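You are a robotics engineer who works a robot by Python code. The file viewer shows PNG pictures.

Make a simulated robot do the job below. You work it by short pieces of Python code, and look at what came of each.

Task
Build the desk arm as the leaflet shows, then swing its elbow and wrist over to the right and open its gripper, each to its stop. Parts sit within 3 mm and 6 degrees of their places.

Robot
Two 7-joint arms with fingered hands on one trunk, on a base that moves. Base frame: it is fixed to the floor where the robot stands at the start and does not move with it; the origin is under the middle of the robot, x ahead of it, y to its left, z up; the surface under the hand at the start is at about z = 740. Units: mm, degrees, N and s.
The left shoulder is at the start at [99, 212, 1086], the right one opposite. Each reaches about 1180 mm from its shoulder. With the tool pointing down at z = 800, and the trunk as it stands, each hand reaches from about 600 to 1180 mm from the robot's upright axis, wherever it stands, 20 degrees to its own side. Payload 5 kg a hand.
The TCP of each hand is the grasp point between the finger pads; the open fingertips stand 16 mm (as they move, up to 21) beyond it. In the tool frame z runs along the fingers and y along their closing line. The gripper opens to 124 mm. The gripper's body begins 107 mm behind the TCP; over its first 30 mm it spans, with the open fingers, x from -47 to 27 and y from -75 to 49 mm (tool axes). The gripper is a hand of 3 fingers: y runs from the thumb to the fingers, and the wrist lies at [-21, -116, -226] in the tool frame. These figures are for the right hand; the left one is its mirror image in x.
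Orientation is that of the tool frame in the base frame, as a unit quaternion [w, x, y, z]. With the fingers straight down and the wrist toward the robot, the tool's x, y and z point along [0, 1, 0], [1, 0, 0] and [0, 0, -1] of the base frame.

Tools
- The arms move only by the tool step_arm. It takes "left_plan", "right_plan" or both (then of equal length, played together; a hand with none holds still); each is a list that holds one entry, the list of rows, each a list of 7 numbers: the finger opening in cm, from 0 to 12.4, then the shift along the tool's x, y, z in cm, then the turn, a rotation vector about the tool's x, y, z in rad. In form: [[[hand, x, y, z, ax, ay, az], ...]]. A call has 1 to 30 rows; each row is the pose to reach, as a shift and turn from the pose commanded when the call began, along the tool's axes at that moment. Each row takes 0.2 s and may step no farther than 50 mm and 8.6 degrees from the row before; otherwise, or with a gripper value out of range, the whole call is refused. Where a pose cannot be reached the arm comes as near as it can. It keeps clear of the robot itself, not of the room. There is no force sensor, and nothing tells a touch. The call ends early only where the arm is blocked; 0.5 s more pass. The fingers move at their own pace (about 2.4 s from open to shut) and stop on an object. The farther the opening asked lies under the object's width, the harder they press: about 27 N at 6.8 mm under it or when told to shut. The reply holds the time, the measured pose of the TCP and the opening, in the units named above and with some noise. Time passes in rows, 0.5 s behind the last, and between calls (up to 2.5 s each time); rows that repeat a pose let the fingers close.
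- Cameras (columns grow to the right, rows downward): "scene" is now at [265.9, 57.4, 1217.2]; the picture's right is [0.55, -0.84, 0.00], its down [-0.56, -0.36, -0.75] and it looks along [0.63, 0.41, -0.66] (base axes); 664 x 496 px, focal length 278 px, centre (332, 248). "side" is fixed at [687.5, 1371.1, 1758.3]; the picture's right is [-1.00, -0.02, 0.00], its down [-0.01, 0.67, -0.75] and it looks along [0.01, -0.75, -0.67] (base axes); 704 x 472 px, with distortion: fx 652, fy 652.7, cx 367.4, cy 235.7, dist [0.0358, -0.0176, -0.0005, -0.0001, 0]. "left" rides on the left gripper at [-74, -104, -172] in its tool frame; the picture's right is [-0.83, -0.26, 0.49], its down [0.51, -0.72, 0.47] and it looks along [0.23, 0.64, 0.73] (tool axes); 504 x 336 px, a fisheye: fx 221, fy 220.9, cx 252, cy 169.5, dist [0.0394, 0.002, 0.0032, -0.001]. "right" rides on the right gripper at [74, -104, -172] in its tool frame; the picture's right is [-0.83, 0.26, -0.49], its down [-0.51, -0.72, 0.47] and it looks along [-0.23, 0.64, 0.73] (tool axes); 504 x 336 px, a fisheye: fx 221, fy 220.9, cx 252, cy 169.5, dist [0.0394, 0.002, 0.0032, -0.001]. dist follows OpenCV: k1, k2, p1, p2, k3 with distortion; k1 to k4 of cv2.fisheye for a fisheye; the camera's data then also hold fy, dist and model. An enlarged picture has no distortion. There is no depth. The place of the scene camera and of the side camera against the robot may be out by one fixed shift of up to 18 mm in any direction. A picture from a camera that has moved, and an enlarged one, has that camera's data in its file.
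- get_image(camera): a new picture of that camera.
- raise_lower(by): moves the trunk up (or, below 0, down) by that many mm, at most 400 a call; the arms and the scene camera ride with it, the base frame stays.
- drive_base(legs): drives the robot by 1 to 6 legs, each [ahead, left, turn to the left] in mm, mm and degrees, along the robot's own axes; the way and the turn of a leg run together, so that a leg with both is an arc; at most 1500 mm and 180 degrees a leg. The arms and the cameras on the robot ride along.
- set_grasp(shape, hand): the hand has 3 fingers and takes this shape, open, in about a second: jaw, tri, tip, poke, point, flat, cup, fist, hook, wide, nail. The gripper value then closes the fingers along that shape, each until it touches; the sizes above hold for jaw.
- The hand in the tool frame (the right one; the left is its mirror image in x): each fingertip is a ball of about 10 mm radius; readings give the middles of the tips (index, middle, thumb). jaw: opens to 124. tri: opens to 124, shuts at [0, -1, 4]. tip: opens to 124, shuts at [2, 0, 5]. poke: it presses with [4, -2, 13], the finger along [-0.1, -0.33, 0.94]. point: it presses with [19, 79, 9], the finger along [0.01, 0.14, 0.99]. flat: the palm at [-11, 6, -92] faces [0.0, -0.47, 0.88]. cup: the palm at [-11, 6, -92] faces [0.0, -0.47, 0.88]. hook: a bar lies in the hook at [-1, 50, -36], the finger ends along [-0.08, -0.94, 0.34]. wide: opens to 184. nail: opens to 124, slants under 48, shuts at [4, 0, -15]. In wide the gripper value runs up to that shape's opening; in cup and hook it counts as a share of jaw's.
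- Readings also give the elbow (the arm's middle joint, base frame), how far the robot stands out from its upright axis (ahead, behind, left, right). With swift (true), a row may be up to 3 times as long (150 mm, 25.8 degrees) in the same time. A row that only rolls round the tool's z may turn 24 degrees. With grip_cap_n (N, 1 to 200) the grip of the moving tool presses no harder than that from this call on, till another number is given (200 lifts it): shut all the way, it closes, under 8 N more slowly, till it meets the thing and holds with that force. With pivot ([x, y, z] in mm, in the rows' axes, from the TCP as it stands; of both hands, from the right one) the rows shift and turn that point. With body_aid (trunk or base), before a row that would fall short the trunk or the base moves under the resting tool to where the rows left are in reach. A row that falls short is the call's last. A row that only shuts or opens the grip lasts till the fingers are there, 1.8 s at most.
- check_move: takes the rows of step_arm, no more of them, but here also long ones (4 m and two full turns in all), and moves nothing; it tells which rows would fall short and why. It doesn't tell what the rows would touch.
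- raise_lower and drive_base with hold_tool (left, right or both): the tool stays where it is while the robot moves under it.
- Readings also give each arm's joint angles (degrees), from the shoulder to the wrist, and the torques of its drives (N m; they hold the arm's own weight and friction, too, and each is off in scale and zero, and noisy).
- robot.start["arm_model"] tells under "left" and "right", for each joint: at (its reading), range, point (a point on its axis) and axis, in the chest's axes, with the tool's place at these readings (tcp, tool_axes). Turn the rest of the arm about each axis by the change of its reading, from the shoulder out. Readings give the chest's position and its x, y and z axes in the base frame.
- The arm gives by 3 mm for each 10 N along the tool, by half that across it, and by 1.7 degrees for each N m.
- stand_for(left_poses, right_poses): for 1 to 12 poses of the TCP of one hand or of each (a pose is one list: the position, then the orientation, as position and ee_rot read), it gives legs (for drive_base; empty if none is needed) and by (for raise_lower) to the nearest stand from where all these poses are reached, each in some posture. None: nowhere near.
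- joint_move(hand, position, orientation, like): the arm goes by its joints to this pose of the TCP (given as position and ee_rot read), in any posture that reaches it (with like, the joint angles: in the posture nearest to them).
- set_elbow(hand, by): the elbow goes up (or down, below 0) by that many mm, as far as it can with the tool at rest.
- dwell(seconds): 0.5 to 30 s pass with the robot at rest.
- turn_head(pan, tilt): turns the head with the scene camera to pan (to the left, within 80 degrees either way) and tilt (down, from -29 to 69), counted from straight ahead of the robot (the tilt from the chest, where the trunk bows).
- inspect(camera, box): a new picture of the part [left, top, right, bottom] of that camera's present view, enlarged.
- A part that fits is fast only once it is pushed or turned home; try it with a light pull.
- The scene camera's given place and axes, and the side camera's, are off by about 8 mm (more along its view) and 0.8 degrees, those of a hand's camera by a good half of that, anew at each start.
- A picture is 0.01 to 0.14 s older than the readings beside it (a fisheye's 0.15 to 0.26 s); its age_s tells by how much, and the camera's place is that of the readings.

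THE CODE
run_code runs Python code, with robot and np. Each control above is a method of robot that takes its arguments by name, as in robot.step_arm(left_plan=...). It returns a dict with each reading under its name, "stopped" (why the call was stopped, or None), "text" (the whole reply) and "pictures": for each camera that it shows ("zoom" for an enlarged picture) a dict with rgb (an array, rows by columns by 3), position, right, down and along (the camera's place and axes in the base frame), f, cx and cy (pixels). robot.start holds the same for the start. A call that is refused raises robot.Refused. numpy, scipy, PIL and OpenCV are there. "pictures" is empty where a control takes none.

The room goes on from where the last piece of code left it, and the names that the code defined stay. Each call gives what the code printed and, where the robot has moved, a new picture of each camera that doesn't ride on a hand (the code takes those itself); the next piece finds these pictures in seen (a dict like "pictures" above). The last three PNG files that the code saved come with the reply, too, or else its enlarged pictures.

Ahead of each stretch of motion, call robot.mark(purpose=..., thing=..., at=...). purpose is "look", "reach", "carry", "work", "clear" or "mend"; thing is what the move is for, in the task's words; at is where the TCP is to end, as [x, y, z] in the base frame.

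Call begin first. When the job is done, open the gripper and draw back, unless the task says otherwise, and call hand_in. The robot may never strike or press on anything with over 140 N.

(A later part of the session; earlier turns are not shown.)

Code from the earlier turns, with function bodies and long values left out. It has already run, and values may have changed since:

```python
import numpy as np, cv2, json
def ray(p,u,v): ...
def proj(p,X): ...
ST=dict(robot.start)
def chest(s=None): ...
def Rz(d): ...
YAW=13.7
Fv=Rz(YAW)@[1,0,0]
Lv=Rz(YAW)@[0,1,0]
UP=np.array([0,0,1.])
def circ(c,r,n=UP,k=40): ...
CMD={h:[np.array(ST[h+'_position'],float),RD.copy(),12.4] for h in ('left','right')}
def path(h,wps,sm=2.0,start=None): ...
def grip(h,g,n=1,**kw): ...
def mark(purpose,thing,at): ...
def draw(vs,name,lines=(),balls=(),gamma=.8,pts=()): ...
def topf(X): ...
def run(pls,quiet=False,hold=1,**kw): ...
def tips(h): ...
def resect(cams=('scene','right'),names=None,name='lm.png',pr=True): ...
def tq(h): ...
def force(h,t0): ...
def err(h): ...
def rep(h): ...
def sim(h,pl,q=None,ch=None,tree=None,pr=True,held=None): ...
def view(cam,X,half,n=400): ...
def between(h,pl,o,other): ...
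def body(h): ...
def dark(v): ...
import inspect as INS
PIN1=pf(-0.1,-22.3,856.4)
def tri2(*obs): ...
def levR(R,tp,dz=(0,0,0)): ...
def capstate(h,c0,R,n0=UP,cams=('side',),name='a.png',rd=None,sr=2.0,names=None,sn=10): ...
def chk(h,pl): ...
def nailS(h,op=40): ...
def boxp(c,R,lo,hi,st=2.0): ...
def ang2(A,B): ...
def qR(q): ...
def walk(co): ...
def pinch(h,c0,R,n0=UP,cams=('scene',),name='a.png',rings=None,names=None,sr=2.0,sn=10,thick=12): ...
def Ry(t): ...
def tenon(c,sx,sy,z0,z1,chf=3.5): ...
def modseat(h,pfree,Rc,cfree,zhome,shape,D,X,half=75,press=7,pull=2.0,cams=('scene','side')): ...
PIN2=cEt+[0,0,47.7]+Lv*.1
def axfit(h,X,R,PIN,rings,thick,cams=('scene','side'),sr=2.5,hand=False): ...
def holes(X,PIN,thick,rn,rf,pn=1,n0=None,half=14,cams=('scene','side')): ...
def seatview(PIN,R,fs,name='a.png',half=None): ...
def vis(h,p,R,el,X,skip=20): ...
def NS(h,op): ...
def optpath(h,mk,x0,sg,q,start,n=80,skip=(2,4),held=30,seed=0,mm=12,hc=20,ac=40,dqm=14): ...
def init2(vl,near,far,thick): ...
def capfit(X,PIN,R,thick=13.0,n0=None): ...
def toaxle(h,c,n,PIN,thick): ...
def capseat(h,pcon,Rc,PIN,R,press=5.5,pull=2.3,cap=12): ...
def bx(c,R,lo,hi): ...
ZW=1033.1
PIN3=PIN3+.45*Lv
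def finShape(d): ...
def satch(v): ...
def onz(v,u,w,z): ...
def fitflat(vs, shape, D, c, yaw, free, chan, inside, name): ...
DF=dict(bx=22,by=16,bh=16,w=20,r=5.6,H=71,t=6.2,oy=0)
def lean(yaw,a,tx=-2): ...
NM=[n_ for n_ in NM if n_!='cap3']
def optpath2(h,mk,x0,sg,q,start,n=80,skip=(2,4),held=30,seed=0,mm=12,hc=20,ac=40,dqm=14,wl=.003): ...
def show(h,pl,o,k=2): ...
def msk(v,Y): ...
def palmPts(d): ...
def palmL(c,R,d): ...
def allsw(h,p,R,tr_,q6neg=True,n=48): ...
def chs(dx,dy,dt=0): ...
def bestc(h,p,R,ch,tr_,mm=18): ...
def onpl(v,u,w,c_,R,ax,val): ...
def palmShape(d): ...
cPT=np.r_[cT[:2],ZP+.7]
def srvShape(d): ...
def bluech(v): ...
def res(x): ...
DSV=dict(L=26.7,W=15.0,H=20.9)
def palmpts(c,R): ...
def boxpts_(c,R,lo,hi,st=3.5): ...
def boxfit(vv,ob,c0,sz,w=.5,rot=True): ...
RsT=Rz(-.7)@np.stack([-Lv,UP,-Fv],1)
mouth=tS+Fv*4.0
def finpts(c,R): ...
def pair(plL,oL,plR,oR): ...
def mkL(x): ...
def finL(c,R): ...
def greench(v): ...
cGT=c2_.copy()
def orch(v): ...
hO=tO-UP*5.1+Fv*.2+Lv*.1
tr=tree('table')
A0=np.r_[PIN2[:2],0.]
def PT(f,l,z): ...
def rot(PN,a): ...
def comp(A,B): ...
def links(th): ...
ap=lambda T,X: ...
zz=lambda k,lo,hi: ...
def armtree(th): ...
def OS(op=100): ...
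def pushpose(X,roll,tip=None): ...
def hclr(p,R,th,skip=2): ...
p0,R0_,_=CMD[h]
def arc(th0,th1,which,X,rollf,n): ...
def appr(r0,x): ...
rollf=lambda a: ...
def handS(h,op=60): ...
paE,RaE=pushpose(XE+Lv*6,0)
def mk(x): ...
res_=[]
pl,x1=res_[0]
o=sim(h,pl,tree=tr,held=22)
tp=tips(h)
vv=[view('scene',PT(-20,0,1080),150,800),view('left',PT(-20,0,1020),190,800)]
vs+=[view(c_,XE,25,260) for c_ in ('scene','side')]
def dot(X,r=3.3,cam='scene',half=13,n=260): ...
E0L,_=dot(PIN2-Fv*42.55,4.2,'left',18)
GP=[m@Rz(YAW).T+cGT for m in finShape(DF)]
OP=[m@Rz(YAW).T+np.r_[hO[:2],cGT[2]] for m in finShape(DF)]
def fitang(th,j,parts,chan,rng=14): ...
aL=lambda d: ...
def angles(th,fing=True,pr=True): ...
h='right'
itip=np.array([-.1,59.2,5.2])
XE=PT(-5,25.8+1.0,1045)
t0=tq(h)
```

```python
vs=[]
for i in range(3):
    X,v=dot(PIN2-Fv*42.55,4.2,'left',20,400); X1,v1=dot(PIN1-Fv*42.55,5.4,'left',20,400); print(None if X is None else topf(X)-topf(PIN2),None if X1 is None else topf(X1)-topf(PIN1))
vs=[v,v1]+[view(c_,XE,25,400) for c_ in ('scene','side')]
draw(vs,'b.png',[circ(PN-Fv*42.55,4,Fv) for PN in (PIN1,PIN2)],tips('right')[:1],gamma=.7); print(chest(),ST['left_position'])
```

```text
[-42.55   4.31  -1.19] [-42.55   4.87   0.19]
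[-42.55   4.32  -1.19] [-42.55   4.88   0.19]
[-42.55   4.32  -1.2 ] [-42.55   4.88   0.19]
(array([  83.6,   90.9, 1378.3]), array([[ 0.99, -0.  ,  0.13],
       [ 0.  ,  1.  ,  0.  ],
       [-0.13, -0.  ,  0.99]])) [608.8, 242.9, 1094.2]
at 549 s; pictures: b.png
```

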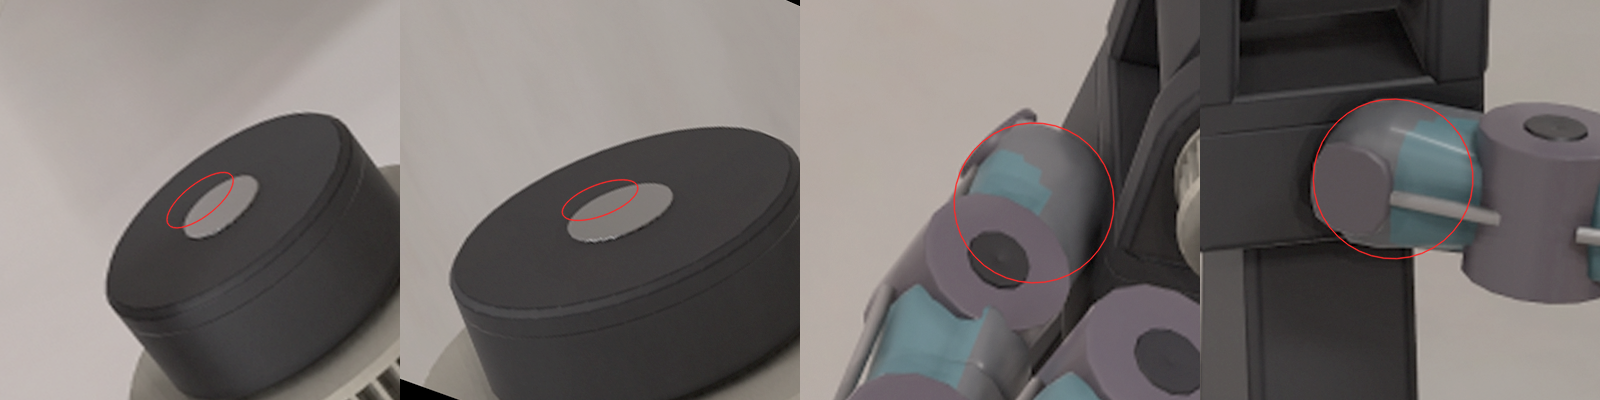

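```python
dL0=np.array([0,-.3,-1.2])    # offset of the two dots as the left camera sees them at rest (l,z)
def angles(th,fing=True,pr=True):
    th=np.array(th,float); note=''
    resect(('scene',),names=NM,pr=False)
    X,_=dot(ap(links(th)[0],PIN2)-Fv*42.55,4.2,'left',24,360); X1,_=dot(PIN1-Fv*42.55,5.4,'left',24,360)
    if X is not None and X1 is not None: th[0]=aL(X-X1)-.2
    else: note+=' no left dots'
    X,_=dot(ap(links(th)[0],PIN2)-Fv*42.55,4.4,'scene',16)
    if X is not None and abs(np.linalg.norm((X-PIN1+Fv*42.55))-110.4)<1.5: note+=' (left %.1f)'%th[0]; th[0]=aL(X-PIN1)-aL(PIN2-PIN1)
    T=links(th); X,_=dot(ap(T[1],PIN3)-Fv*42.55,3.3,'scene',26,420)
    if X is not None: d=X-ap(T[0],PIN2); th[1]=aL(d)-aL(PIN3-PIN2)-th[0]; note+=' r %.1f'%np.linalg.norm(d-Fv*(d@Fv))
    else: note+=' no wrist dot'
    if fing:
        th[2],s1=fitang(th,2,GP,greench); th[3],s2=fitang(th,3,OP,orch); note+=' fit %.2f %.2f'%(s1,s2)
    if pr: print('angles',th.round(1),note)
    return th
TH=angles((0,1,0,0))
run({h:arc((0,8,0,0),(0,16,0,0),1,XE,rollf,4)},hold=1,grip_cap_n=20); print(force(h,t0)); cmdA=16
TH=angles((0,6,0,0))
draw([view('scene',PT(-20,-20,1050),170,800)],'a.png',gamma=.65)
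```

```text
angles [-0.1  0.5  0.2 -0.2]  r 108.5 fit 0.98 0.99
right t 550.0 cmd [ 682.4    15.02 1040.26] err(f,l,z) [0.76 3.34 0.11] rot [-0.1 -0.2  0.6] w 98.5 
  q [ 53.  51. -89. 129. -50. -58.  21.] el [ 340. -472. 1149.] tips [[0.3, 59.8, 5.1], [-12.6, -4.3, -56.7], [-0.3, -60.9, 4.7]]
[-6.04 -8.4  -0.14]
angles [ 0.2 10.3  0.3  0.1]  r 107.9 fit 0.97 0.99
at 550 s; pictures: scene, side, lm.png, a.png
```

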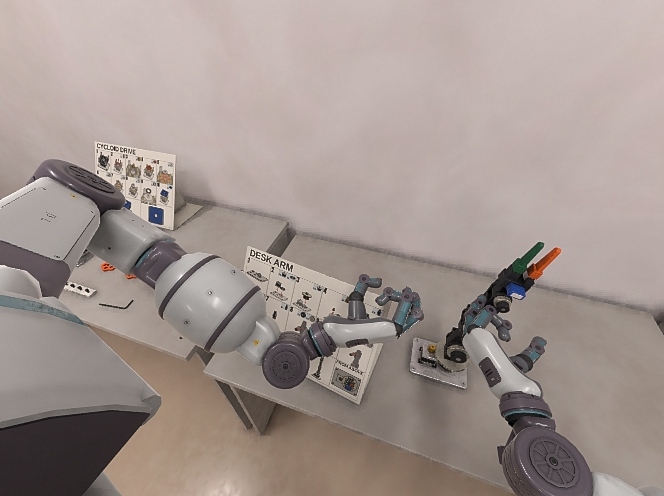

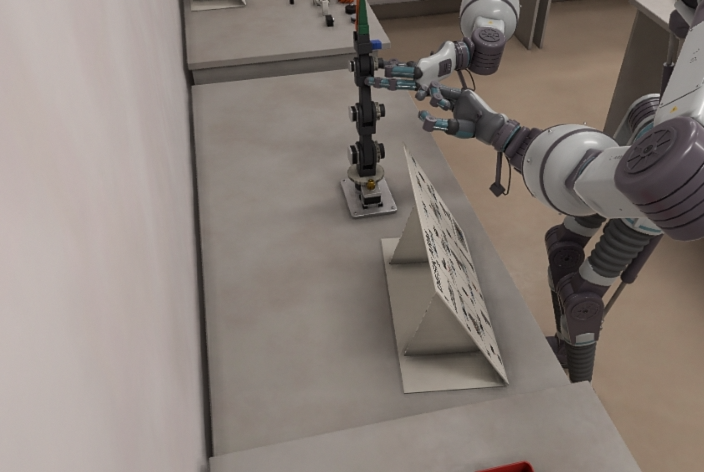

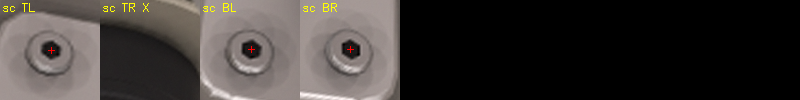

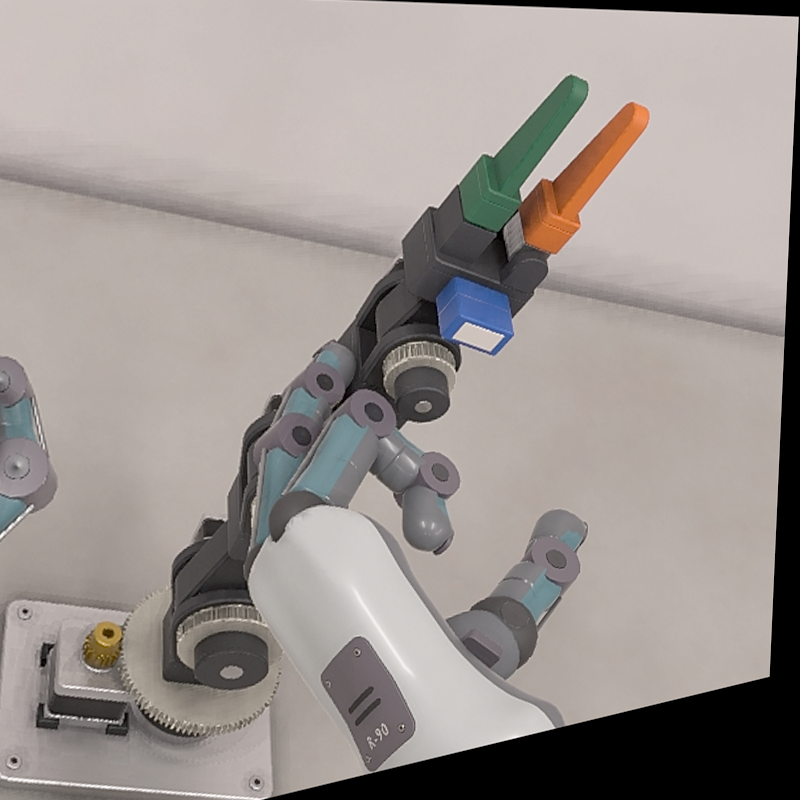

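```python
h='right'
def swing(j,X,cmd,TH,first,step,cap,top,per=3.4):
    s=first
    while cmd<top:
        a=np.array(TH,float); a[0]=0; a[j+1:]=0; b=a.copy(); a[j]=cmd; b[j]=cmd+s
        run({h:arc(a,b,j,X,rollf,int(np.ceil(s/per)))},hold=0,quiet=True,grip_cap_n=cap); cmd+=s
        g=TH.copy(); g[j]+=s*.7; old=TH; TH=angles(g,fing=(j>1),pr=False)
        print('cmd',round(cmd,1),'angles',TH.round(1),'lag',round(cmd-TH[j],1),'tip',ST['right_fingertips'][0],'err',err(h).round(1))
        if TH[j]-old[j]<.68*s or abs(TH[0])>1.5 or abs(TH[j]-g[j])<1e-6: break
        s=step
    return cmd,TH
cmdA,TH=swing(1,XE,cmdA,TH,18,11,13,100)
TH=angles(TH); rep(h)
draw([view('scene',PT(-20,-70,1000),170,800)],'a.png',gamma=.65)
```

```text
cmd 34 angles [ 0.2 29.5  0.3  0.1] lag 4.5 tip [0.4, 58.2, 5.7] err [0.4 3.1 1.4]
cmd 45 angles [ 0.1 40.4  0.3  0.1] lag 4.6 tip [0.4, 58.2, 5.7] err [1.4 2.6 1.5]
cmd 56 angles [ 0.1 51.3  0.3  0.1] lag 4.7 tip [0.4, 58.2, 5.7] err [0.5 2.3 2. ]
cmd 67 angles [ 0.1 76.5  0.3  0.1] lag -9.5 tip [0.4, 58.2, 5.7] err [-0.5  2.7  0.7]
cmd 78 angles [ 0.1 94.6  0.3  0.1] lag -16.6 tip [-1.9, 62.4, 4.3] err [-0.5  2.8  2.4]
cmd 89 angles [ 0.2 84.4  0.3  0.1] lag 4.6 tip [-0.8, 68.6, 3.2] err [-0.8  5.9 10.1]
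angles [  0.2  99.6 -13.7 -13.9]  (left 0.1) r 122.9 fit 0.00 0.00
right t 558.0 cmd [696.72 -42.59 952.72] err(f,l,z) [-0.78  5.85 10.07] rot [ 0.3 -1.6  1. ] w 101.6 
  q [ 41.  55. -82. 118. -72. -55.  87.] el [ 279. -493. 1127.] tips [[-0.8, 68.6, 3.2], [-12.6, -4.3, -56.7], [-0.3, -60.9, 4.7]]
at 558 s; pictures: scene, side, lm.png, a.png
```

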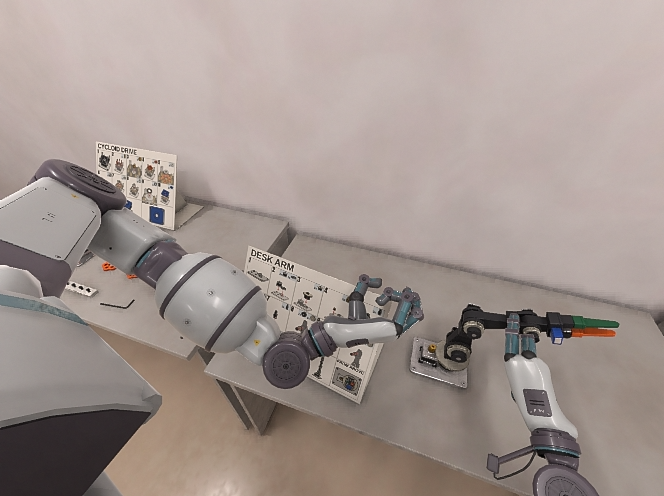

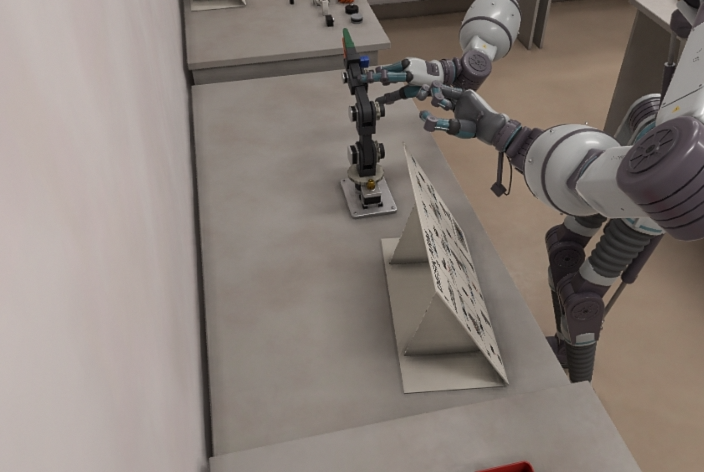

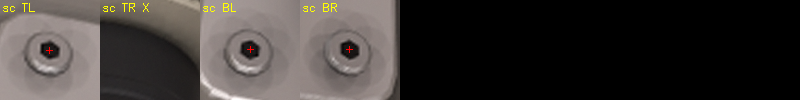

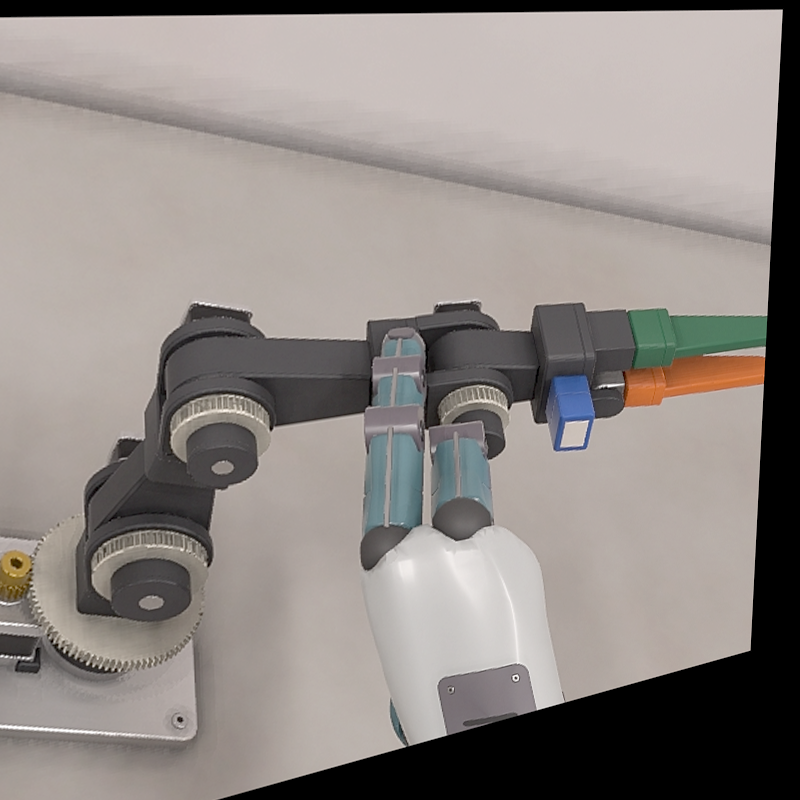

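```python
def fitE(th,rng=25):
    th=np.array(th,float); cen=ap(links(th)[2],np.vstack(GP).mean(0)); v=view('scene',cen,95,700); M=greench(v)<140
    def sc(a):
        t=th.copy(); t[1]=a; T=links(t)[2]; im=np.zeros(M.shape,np.uint8)
        for m in GP: cv2.fillConvexPoly(im,np.round((cv2.convexHull(proj(v,ap(T,m)).astype(np.float32))[:,0]-.5)*16).astype(np.int32),1,8,4)
        return (M&(im>0)).sum()
    A=th[1]+np.arange(-rng,rng+.1,.25); s=np.array([sc(x) for x in A]); return A[s.argmax()],s.max()/M.sum()
a,s=fitE((0.1,68,0,0)); print(a,s); TH=np.array([.1,a,0,0])
def armL(th):
    Ts,Te,Tw,Tg=links(th); L=[circ(PIN1-Fv*42.55,5,Fv),ap(Ts,circ(PIN2-Fv*42.55,4.3,Fv)),ap(Te,circ(PIN3-Fv*42.55,3.3,Fv)),ap(Te,circ(PIN3-Fv*29,15,Fv))]
    L+=[ap(Te,x) for x in bx(PT(0,0,ZW),Rz(YAW),[-19.8,-15.8,0],[19.8,15.8,22.7])]
    L+=[ap(Tw,x) for x in bx(cPT,Rz(YAW),[-16.5,-24,0],[16.5,24,20.5])+bx(mouth-Fv*.3,RsT,[-13.35,-7.5,0],[13.35,7.5,20.9])+finL(cGT,Rz(YAW))]
    return L+[ap(Tg,x) for x in finL(np.r_[hO[:2],cGT[2]],Rz(YAW))]
draw([view('scene',PT(-10,-110,1010),150,1200)],'a.png',armL(TH),tips('right')[:1],gamma=.65)
print(tq('right'),t0)
```

```text
70.75 0.9723815461346633
[11.44 22.91  7.61 -1.28  3.34 -0.81 -0.13] [25.21  8.81 14.52 10.74 -1.77 -0.23  0.2 ]
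at 558 s; pictures: a.png
```

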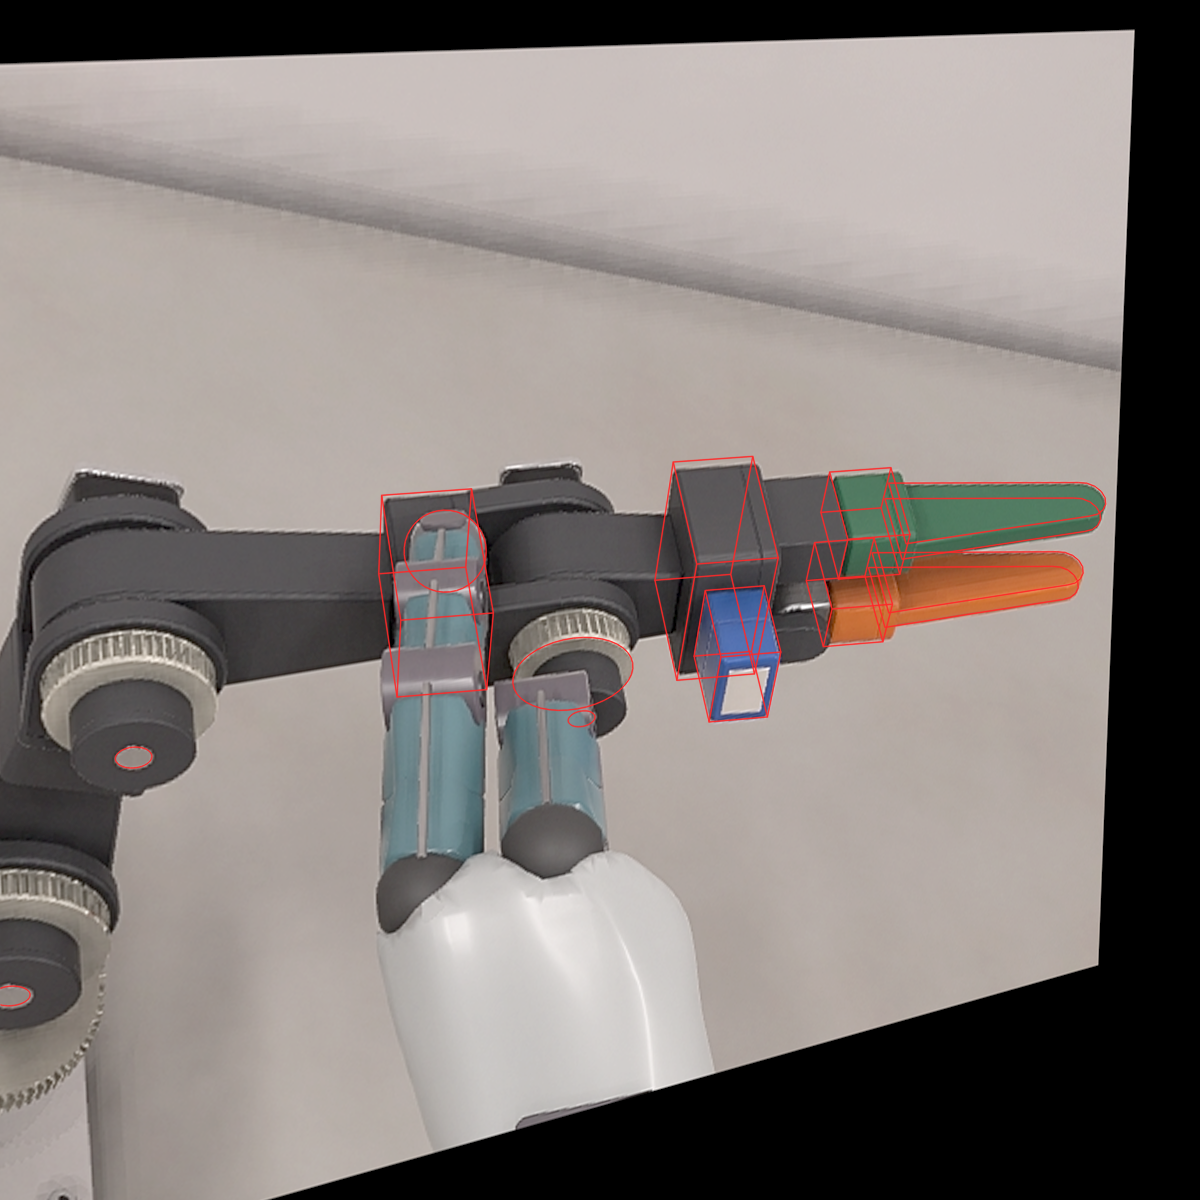

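```python
h='right'; TE=70.2; Te=links((0,TE,0,0))[1]; XW=PT(-3,21.9+10+.5,1137)
def pp(X,T=Te,a=TE): return pushpose(ap(T,X),rollf(a))
pl=arc((0,89,0,0),(0,71,0,0),1,XE,rollf,3)
st=(pl[-1][0],pl[-1][1],10)
pl+=path(h,[(*pp(PT(-5,41,1058)),10,12),(*pp(PT(-4,42,1122)),10,25),(*pp(XW+Lv*4),10,10)],sm=1.5,start=st)
th=(0,TE,0,0); o=sim(h,pl,tree=armtree(th)); print([hclr(p,R,th,0)[0] for p,R,g in pl],[hclr(p,R,th,3) for p,R,g in pl[3:]])
q2=arc((0,TE,0,0),(0,TE,95,0),2,XW,rollf,15); o2=sim(h,q2,q=o[-1][0],tree=tr); print([hclr(p,R,(0,TE,95*(i+1)/15,0),3)[0] for i,(p,R,g) in enumerate(q2)])
mark('reach','desk arm wrist',pl[-1][0])
run({h:pl},hold=0,grip_cap_n=13)
resect(('scene',),names=NM,pr=False); a,s=fitE((0,70,0,0),6); print('elbow',a,s); TH=np.array([0,a,0,0])
draw([view('scene',PT(-10,-110,1010),150,1000)],'a.png',armL(TH),tips('right')[:1],gamma=.65)
```

```text
right 11 rows; end q [ 47.  65. -80. 122. -66. -48.  78.] elbow [ 254. -540. 1202.] maxerr 0.3 margin 21 hand -8 arm 198 dq 6
[-8, -7, 0, 0, 8, 13, 14, 8, 6, 5, 4] [(12, [-14, 16, -40]), (15, [-14, 16, -40]), (19, [-14, 16, -40]), (21, [-14, 16, -40]), (21, [-14, 16, -40]), (21, [4, 68, -20]), (18, [4, 68, -20]), (17, [4, 68, -20])]
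right 15 rows; end q [ 35.  54. -77. 108. -76. -58. 143.] elbow [ 253. -485. 1104.] maxerr 0.0 margin 23 hand 85 arm 236 dq 6
[13, 13, 12, 12, 11, 10, 10, 9, 9, 8, 7, 7, 6, 6, 5]
right t 560.8 cmd [ 717.59 -118.22 1023.01] err(f,l,z) [ 1.68 -0.18  1.68] rot [-0.2 -0.   0.2] w 100.9 
  q [ 47.  65. -80. 123. -66. -48.  77.] el [ 254. -542. 1199.] tips [[-0.4, 58.4, 3.9], [-12.6, -4.3, -56.7], [-0.3, -60.9, 4.7]]
elbow 70.75 0.9790073582455634
at 561 s; pictures: scene, side, lm.png, a.png
```

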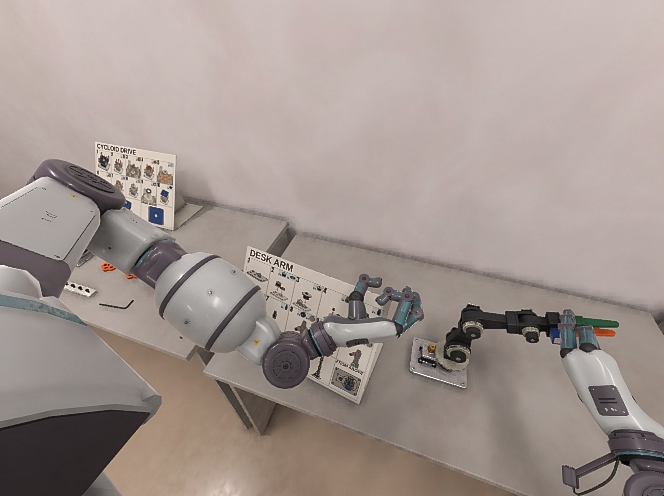

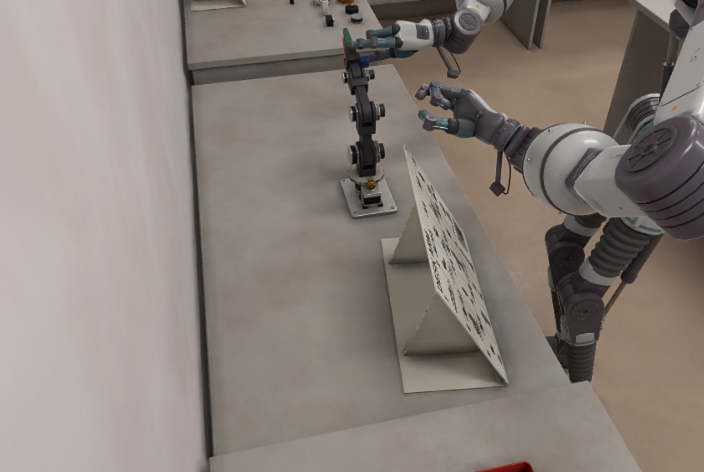

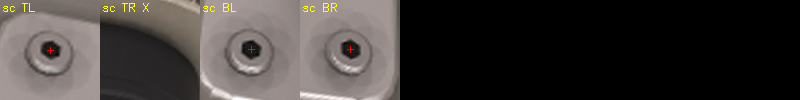

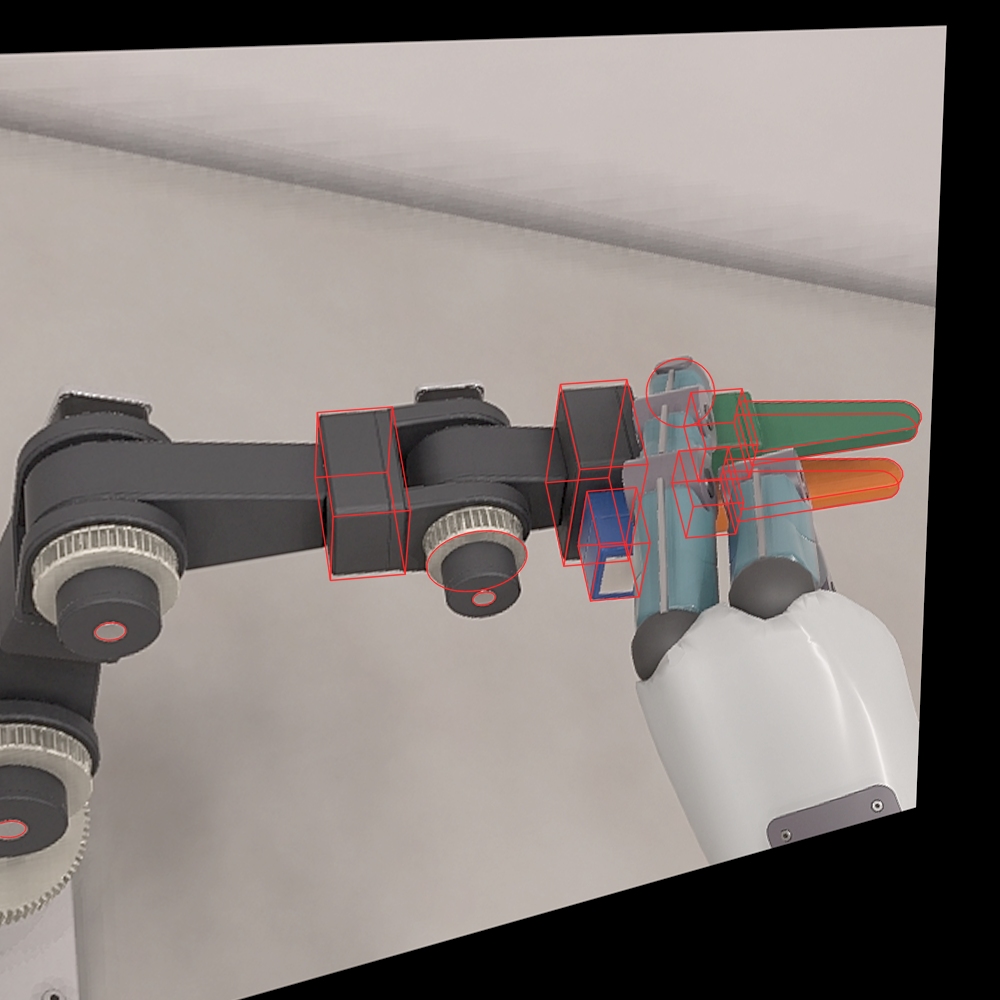

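```python
h='right'; TE=70.3
mark('work','desk arm wrist',pushpose(ap(links((0,TE,70,0))[2],XW),rollf(TE+70))[0])
run({h:arc((0,TE,-3,0),(0,TE,42,0),2,XW,rollf,11)},hold=0,grip_cap_n=13); cmdW=42
def wang(g,cam='scene',rng=20):
    resect(('scene',),names=NM,pr=False)
    th=np.array([0,TE,g,0.]); cen=ap(links(th)[2],np.vstack(GP).mean(0)); v=view(cam,cen,75,600); M=greench(v)<140
    def sc(a):
        t=th.copy(); t[2]=a; T=links(t)[2]; im=np.zeros(M.shape,np.uint8)
        for m in GP: cv2.fillConvexPoly(im,np.round((cv2.convexHull(proj(v,ap(T,m)).astype(np.float32))[:,0]-.5)*16).astype(np.int32),1,8,4)
        return (M&(im>0)).sum()
    A=g+np.arange(-rng,rng+.1,.25); s=np.array([sc(x) for x in A]); return float(A[s>=s.max()*.995].mean()),round(s.max()/max(M.sum(),1),2),int(M.sum())
w=wang(38); print(w); TH=np.array([0,TE,w[0],0])
draw([view('scene',PT(-10,-130,970),130,800),view('left',PT(-10,-130,970),130,800)],'a.png',armL(TH),tips('right')[:1],gamma=.65)
```

```text
right t 563.4 cmd [ 718.36 -121.3   962.19] err(f,l,z) [-0.24 -0.42  2.49] rot [ 0.  -0.3  0.6] w 102.3 
  q [ 40.  62. -78. 115. -75. -52. 112.] el [ 248. -529. 1167.] tips [[-1.5, 61.6, 5.8], [-12.6, -4.3, -56.7], [-0.3, -60.9, 4.7]]
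(35.0, np.float64(0.94), 5700)
at 563 s; pictures: scene, side, lm.png, a.png
```

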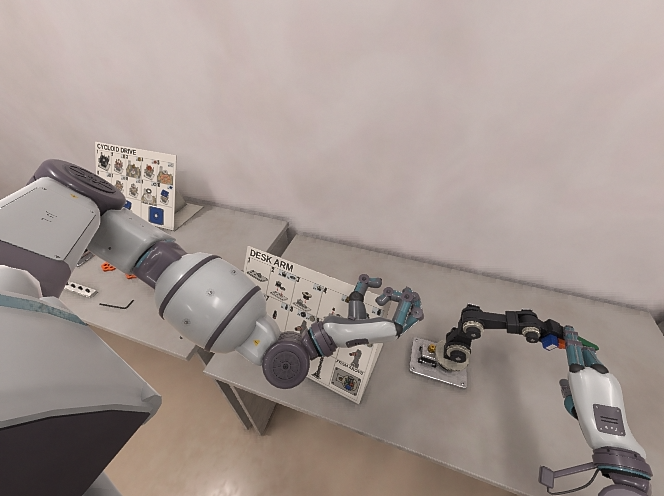

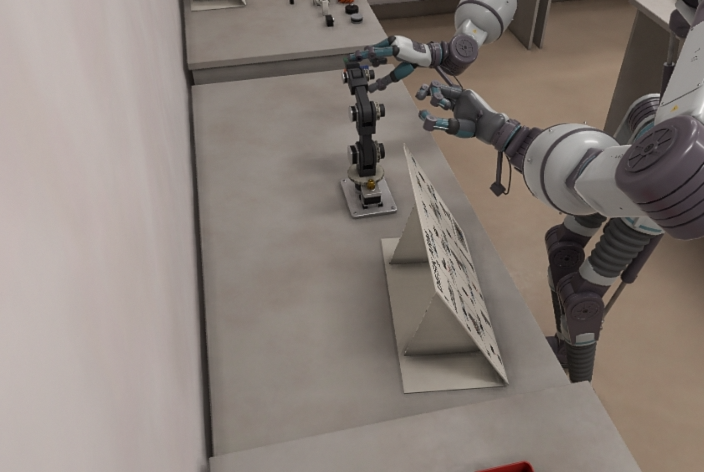

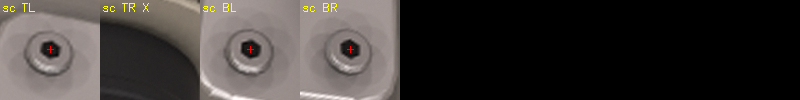

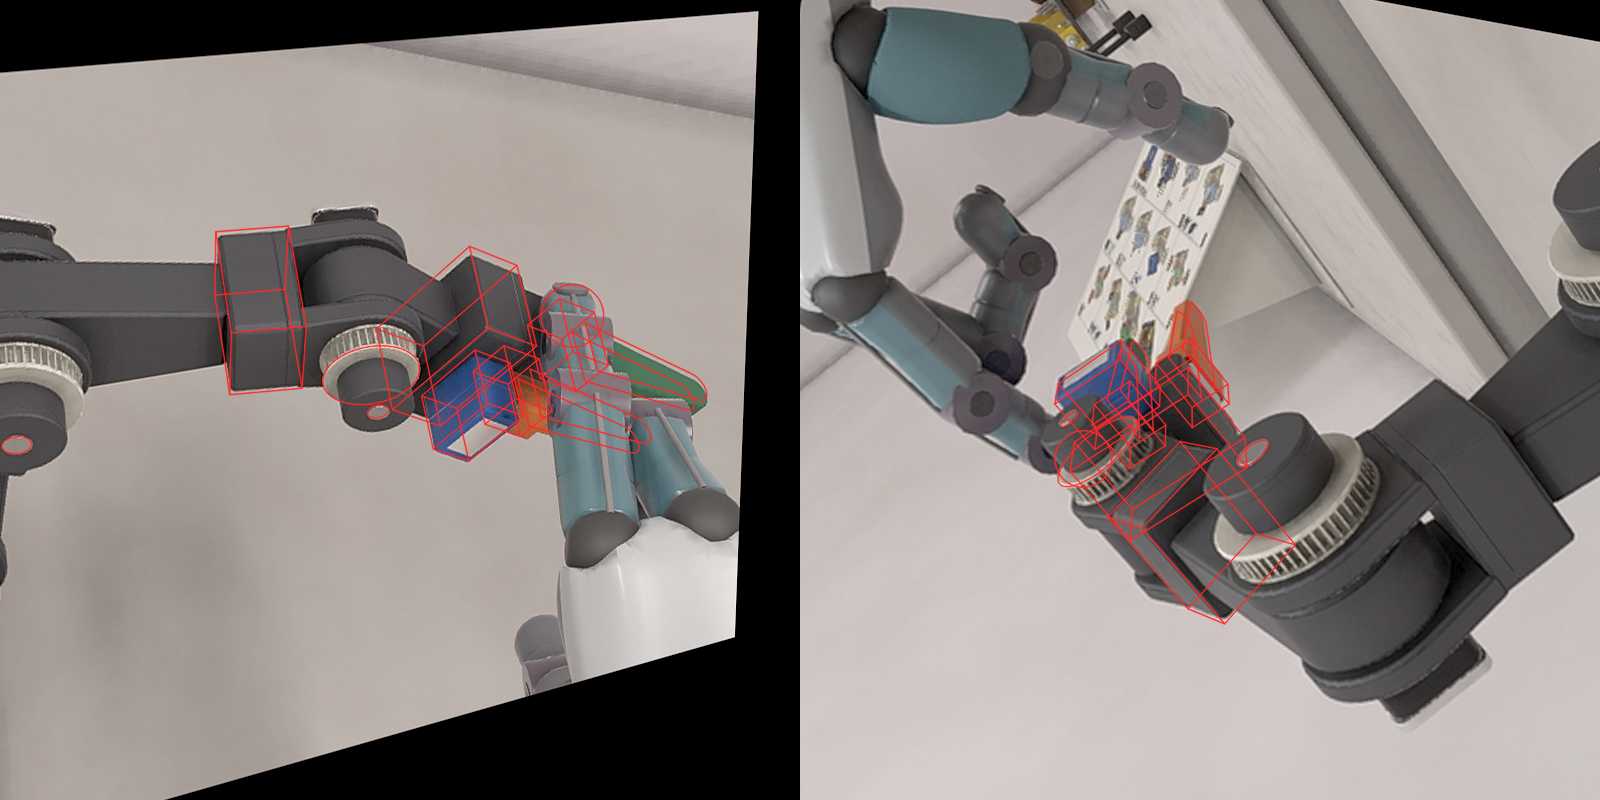

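```python
SP=[m@RsT.T+mouth-Fv*.3 for m in srvShape(DSV)]
def multi(th,j,sets,cams=('scene','left'),rng=20):
    resect(('scene',),names=NM,pr=False); th=np.array(th,float); D=[]
    for cam in cams:
        v=view(cam,ap(links(th)[2],PT(-10,0,1160)),95,600)
        for parts,chan,k in sets: D.append((v,chan(v)<(140 if chan is not bluech else 110),parts,k))
    def sc(a):
        t=th.copy(); t[j]=a; s=0
        for v,M,parts,k in D:
            T=links(t)[k]; im=np.zeros(M.shape,np.uint8)
            for m in parts: cv2.fillConvexPoly(im,np.round((cv2.convexHull(proj(v,ap(T,m)).astype(np.float32))[:,0]-.5)*16).astype(np.int32),1,8,4)
            s+=(M&(im>0)).sum()
        return s
    A=th[j]+np.arange(-rng,rng+.1,.5); s=np.array([sc(x) for x in A]); return float(A[s>=s.max()*.995].mean()),round(float(s.max()/max(sum(d[1].sum() for d in D),1)),2),int(s.max())
SETS=[(GP,greench,2),(OP,orch,3),(SP,bluech,2)]
w=multi(TH,2,SETS); print(w); TH[2]=w[0]
for s in (13,13,11,11,11):
    run({h:arc((0,TE,cmdW,0),(0,TE,cmdW+s,0),2,XW,rollf,3)},hold=0,quiet=True,grip_cap_n=13); cmdW+=s
    w=multi((0,TE,TH[2]+s*.6,0),2,SETS); adv=w[0]-TH[2]; TH[2]=w[0]; ty=ST['right_fingertips'][0][1]; e=np.linalg.norm(err(h))
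    print('cmd',cmdW,w,'adv',round(adv,1),'tip y',ty,'err',round(e,1))
    if adv<.7*s or ty>65 or e>5.5 or w[1]<.7: break
draw([view('scene',PT(-10,-120,950),130,800),view('left',PT(-10,-120,950),130,800)],'a.png',armL(TH),tips('right')[:1],gamma=.65)
```

```text
(35.25, 0.73, 18077)
cmd 55 (36.05, 0.72, 19248) adv 0.8 tip y 68.6 err 8.4
at 564 s; pictures: scene, side, lm.png, a.png
```

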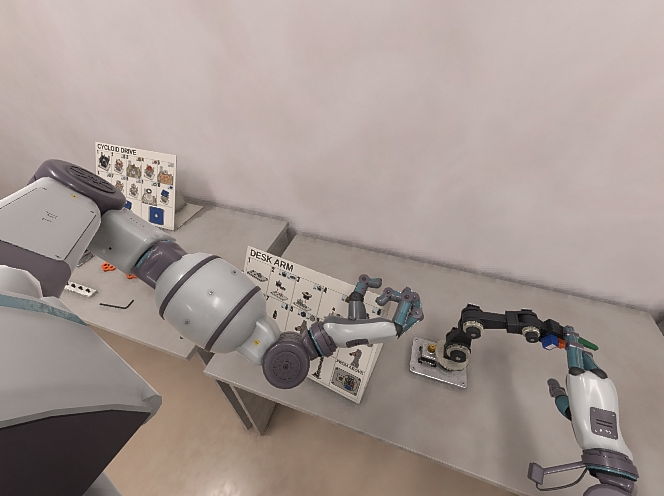

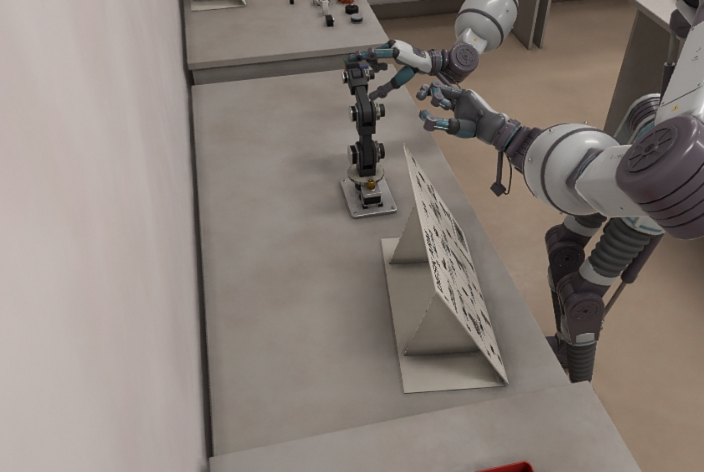

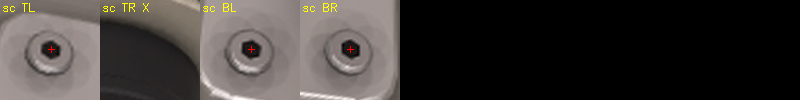

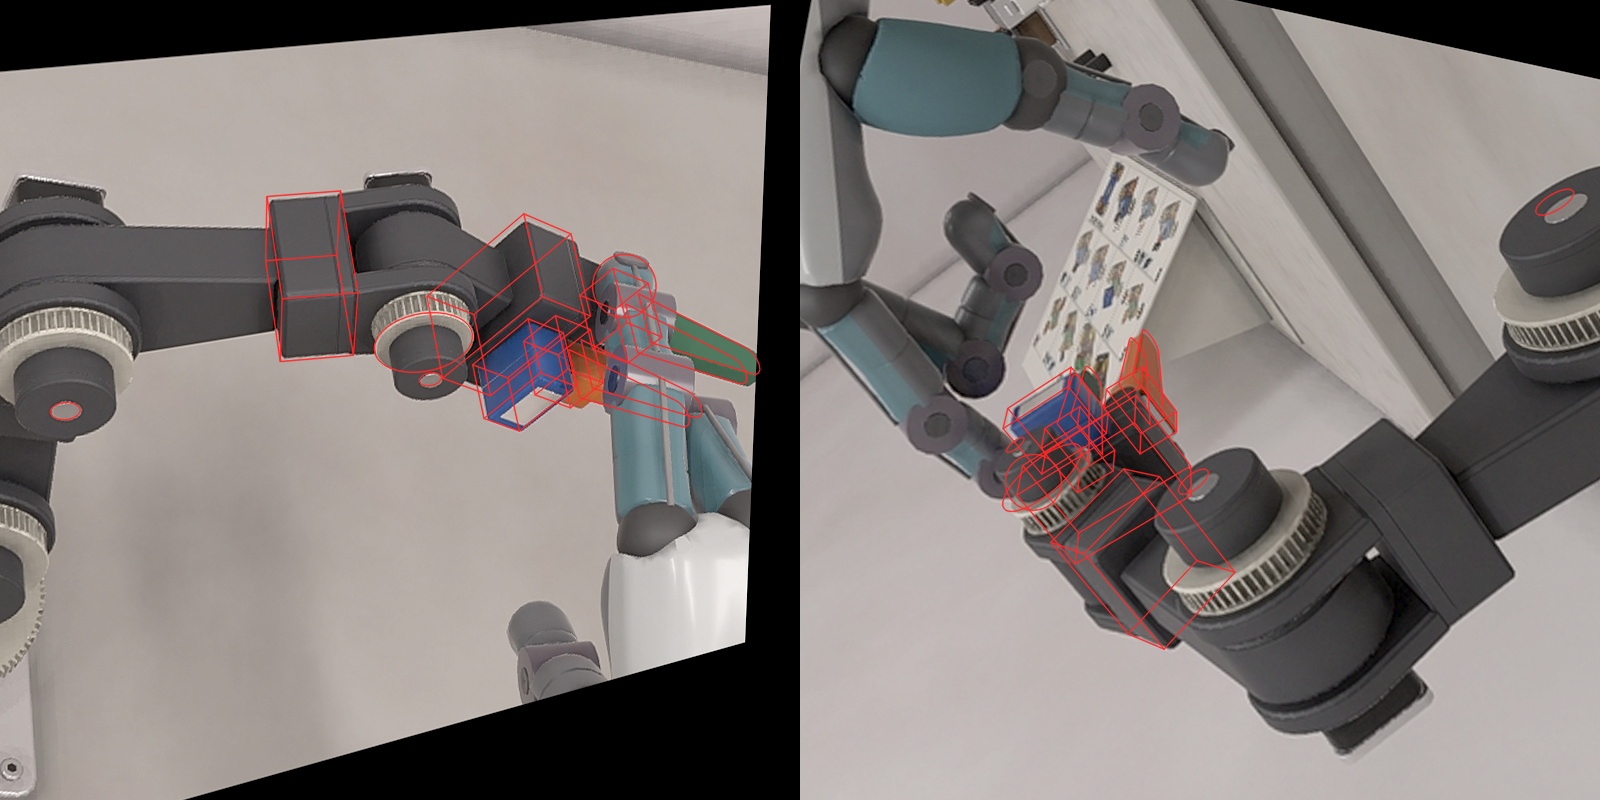

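```python
h='right'; TWr=35.3; th=(0,TE,TWr,0); Tw=links(th)[2]; rl=rollf(TE+TWr)+8
def pw_(X,a=rl): return pushpose(ap(Tw,X),a)
pl=arc((0,TE,cmdW,0),(0,TE,36,0),2,XW,rollf,3); st=(pl[-1][0],pl[-1][1],10)
pl+=path(h,[(*pw_(PT(-12,39,1148)),10,10),(*pw_(PT(-30,27,1182)),10,20),(*pw_(PT(-26,0,1200)),10,14)],sm=1.5,start=st)
o=sim(h,pl,tree=armtree(th)); print([hclr(p,R,th,0)[0] for p,R,g in pl])
mark('reach','desk arm gripper',pl[-1][0])
run({h:pl},hold=1,grip_cap_n=13)
TH=angles((0,TE,TWr,0))
tp=tips(h); Tw=links(TH)[2]; print('tip in link',topf((tp[0]-Tw[1])@Tw[0])-topf(A0))
draw([view(c_,ap(Tw,PT(-10,0,1180)),65,640) for c_ in ('scene','left','right')],'a.png',armL(TH),tp[:1],gamma=.65)
```

```text
right 10 rows; end q [ 37.  64. -79. 110. -82. -53. 125.] elbow [ 228. -538. 1172.] maxerr 0.3 margin 28 hand -7 arm 208 dq 6
[-6, -7, 0, 2, 5, 6, 11, 9, 11, 12]
right t 567.1 cmd [ 707.55 -173.14  921.27] err(f,l,z) [ 0.28 -0.22  0.71] rot [0.2 0.  0.3] w 101.8 
  q [ 37.  64. -78. 109. -83. -53. 125.] el [ 231. -536. 1174.] tips [[-0.5, 58.8, 4.8], [-12.6, -4.3, -56.7], [-0.3, -60.9, 4.7]]
angles [-0.  70.6 35.3 -0.1]  (left 0.0) r 108.5 fit 0.94 0.96
tip in link [ -26.45    2.36 1200.5 ]
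at 567 s; pictures: scene, side, lm.png, a.png
```

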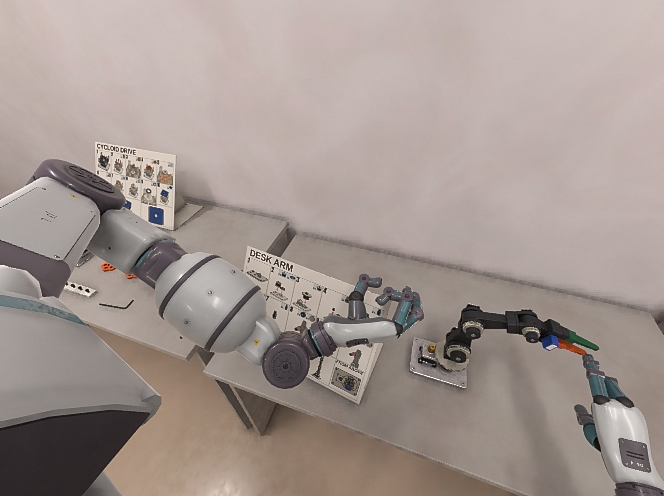

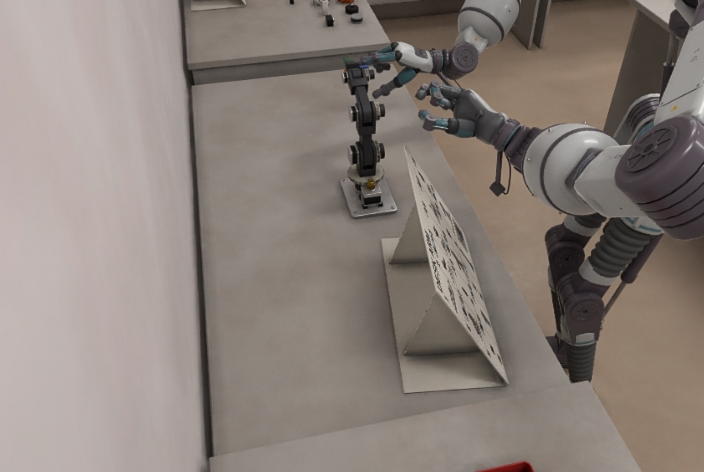

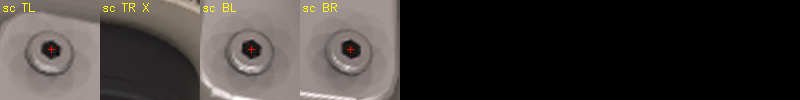

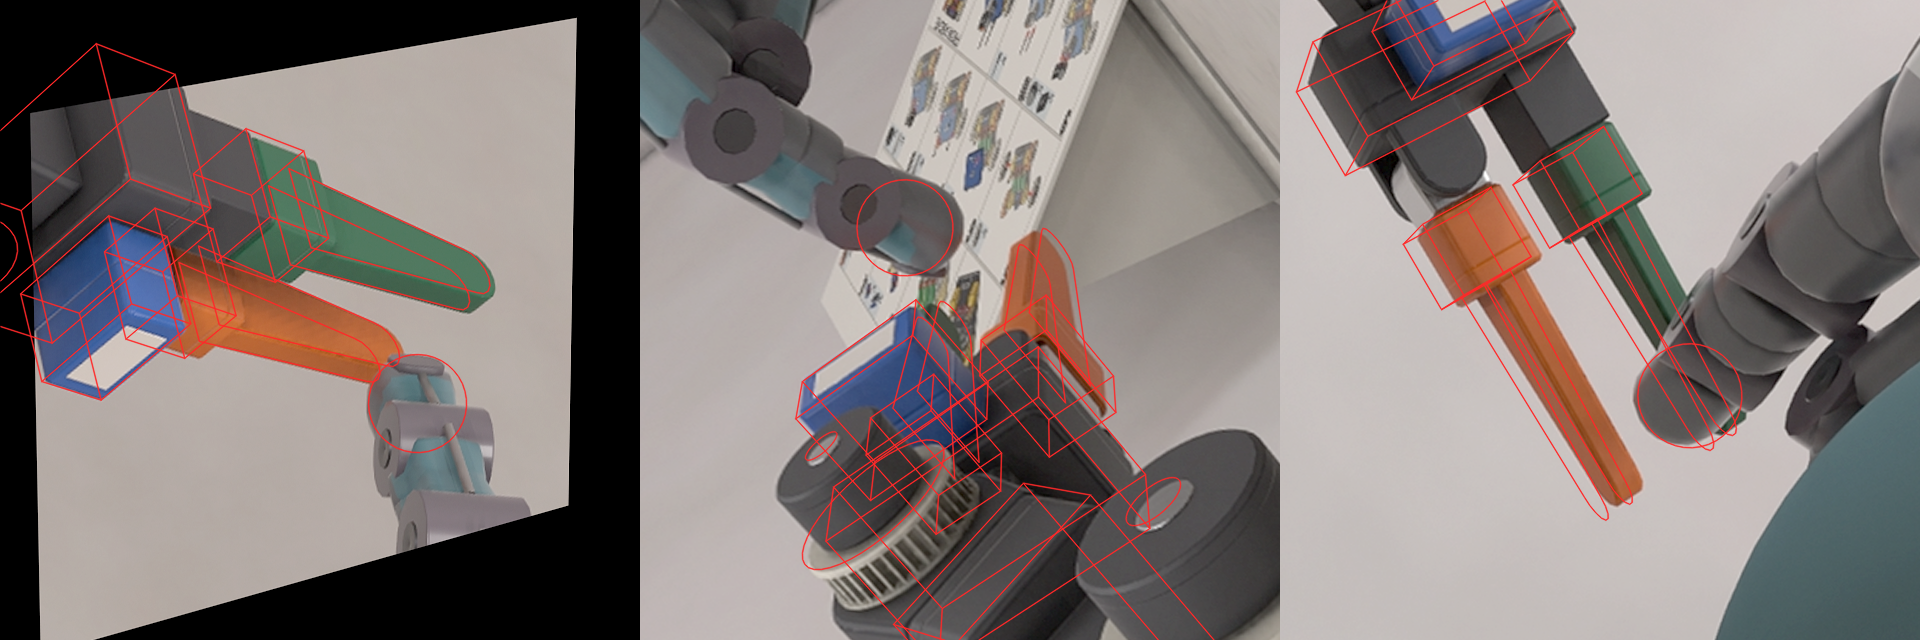

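```python
h='right'; TE=70.6; TWr=35.3
Tw=links((0,TE,TWr,0))[2]; tipc=CMD[h][0]+CMD[h][1]@itip; Lc=topf((tipc-Tw[1])@Tw[0])-topf(A0); print('commanded tip in link',Lc)
l0=Lc[1]-2.0
def gp(a,f): return pushpose(ap(links((0,TE,TWr,a))[3],PT(f,l0,1198)),rl+.5*a)
pl=[(*gp(0,-21),10),(*gp(0,-15.5),10),(*gp(1.5,-13.3),10)]+[(*gp(a,f),10) for a,f in [(5,-13),(9,-12),(13,-10),(17,-8),(21,-6.5),(24,-6)]]
o=sim(h,pl,tree=tr); mark('work','desk arm gripper',gp(35,-6)[0])
run({h:pl},hold=0,grip_cap_n=10); cmdG=24
def gang(g):
    resect(('scene',),names=NM,pr=False); th=np.array([0,TE,TWr,g]); w,s1=fitang(th,2,GP,greench,5); th[2]=w; a,s2=fitang(th,3,OP,orch,18); th[3]=a
    print('wrist %.1f gripper %.1f fit %.2f %.2f'%(w,a,s1,s2),'tip',ST['right_fingertips'][0],'err',err(h).round(1)); return th
TH=gang(18)
draw([view(c_,ap(Tw,PT(-10,-15,1175)),70,640) for c_ in ('scene','left','right')],'a.png',armL(TH),tips(h)[:1],gamma=.65)
```

```text
commanded tip in link [ -26.      1.11 1199.67]
right 9 rows; end q [ 36.  59. -78. 105. -82. -55. 136.] elbow [ 244. -515. 1141.] maxerr 0.0 margin 35 hand 171 arm 284 dq 2
right t 569.4 cmd [ 722.25 -149.39  893.4 ] err(f,l,z) [ 1.16 -0.37  0.75] rot [ 0.1 -0.1  0.4] w 101.1 
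  q [ 37.  59. -79. 104. -83. -55. 136.] el [ 246. -514. 1143.] tips [[-0.6, 61.6, 5.8], [-12.6, -4.3, -56.7], [-0.3, -60.9, 4.7]]
wrist 35.2 gripper 22.8 fit 0.95 0.88 tip [-0.6, 61.6, 5.8] err [ 1.2 -0.4  0.8]
at 569 s; pictures: scene, side, lm.png, a.png
```

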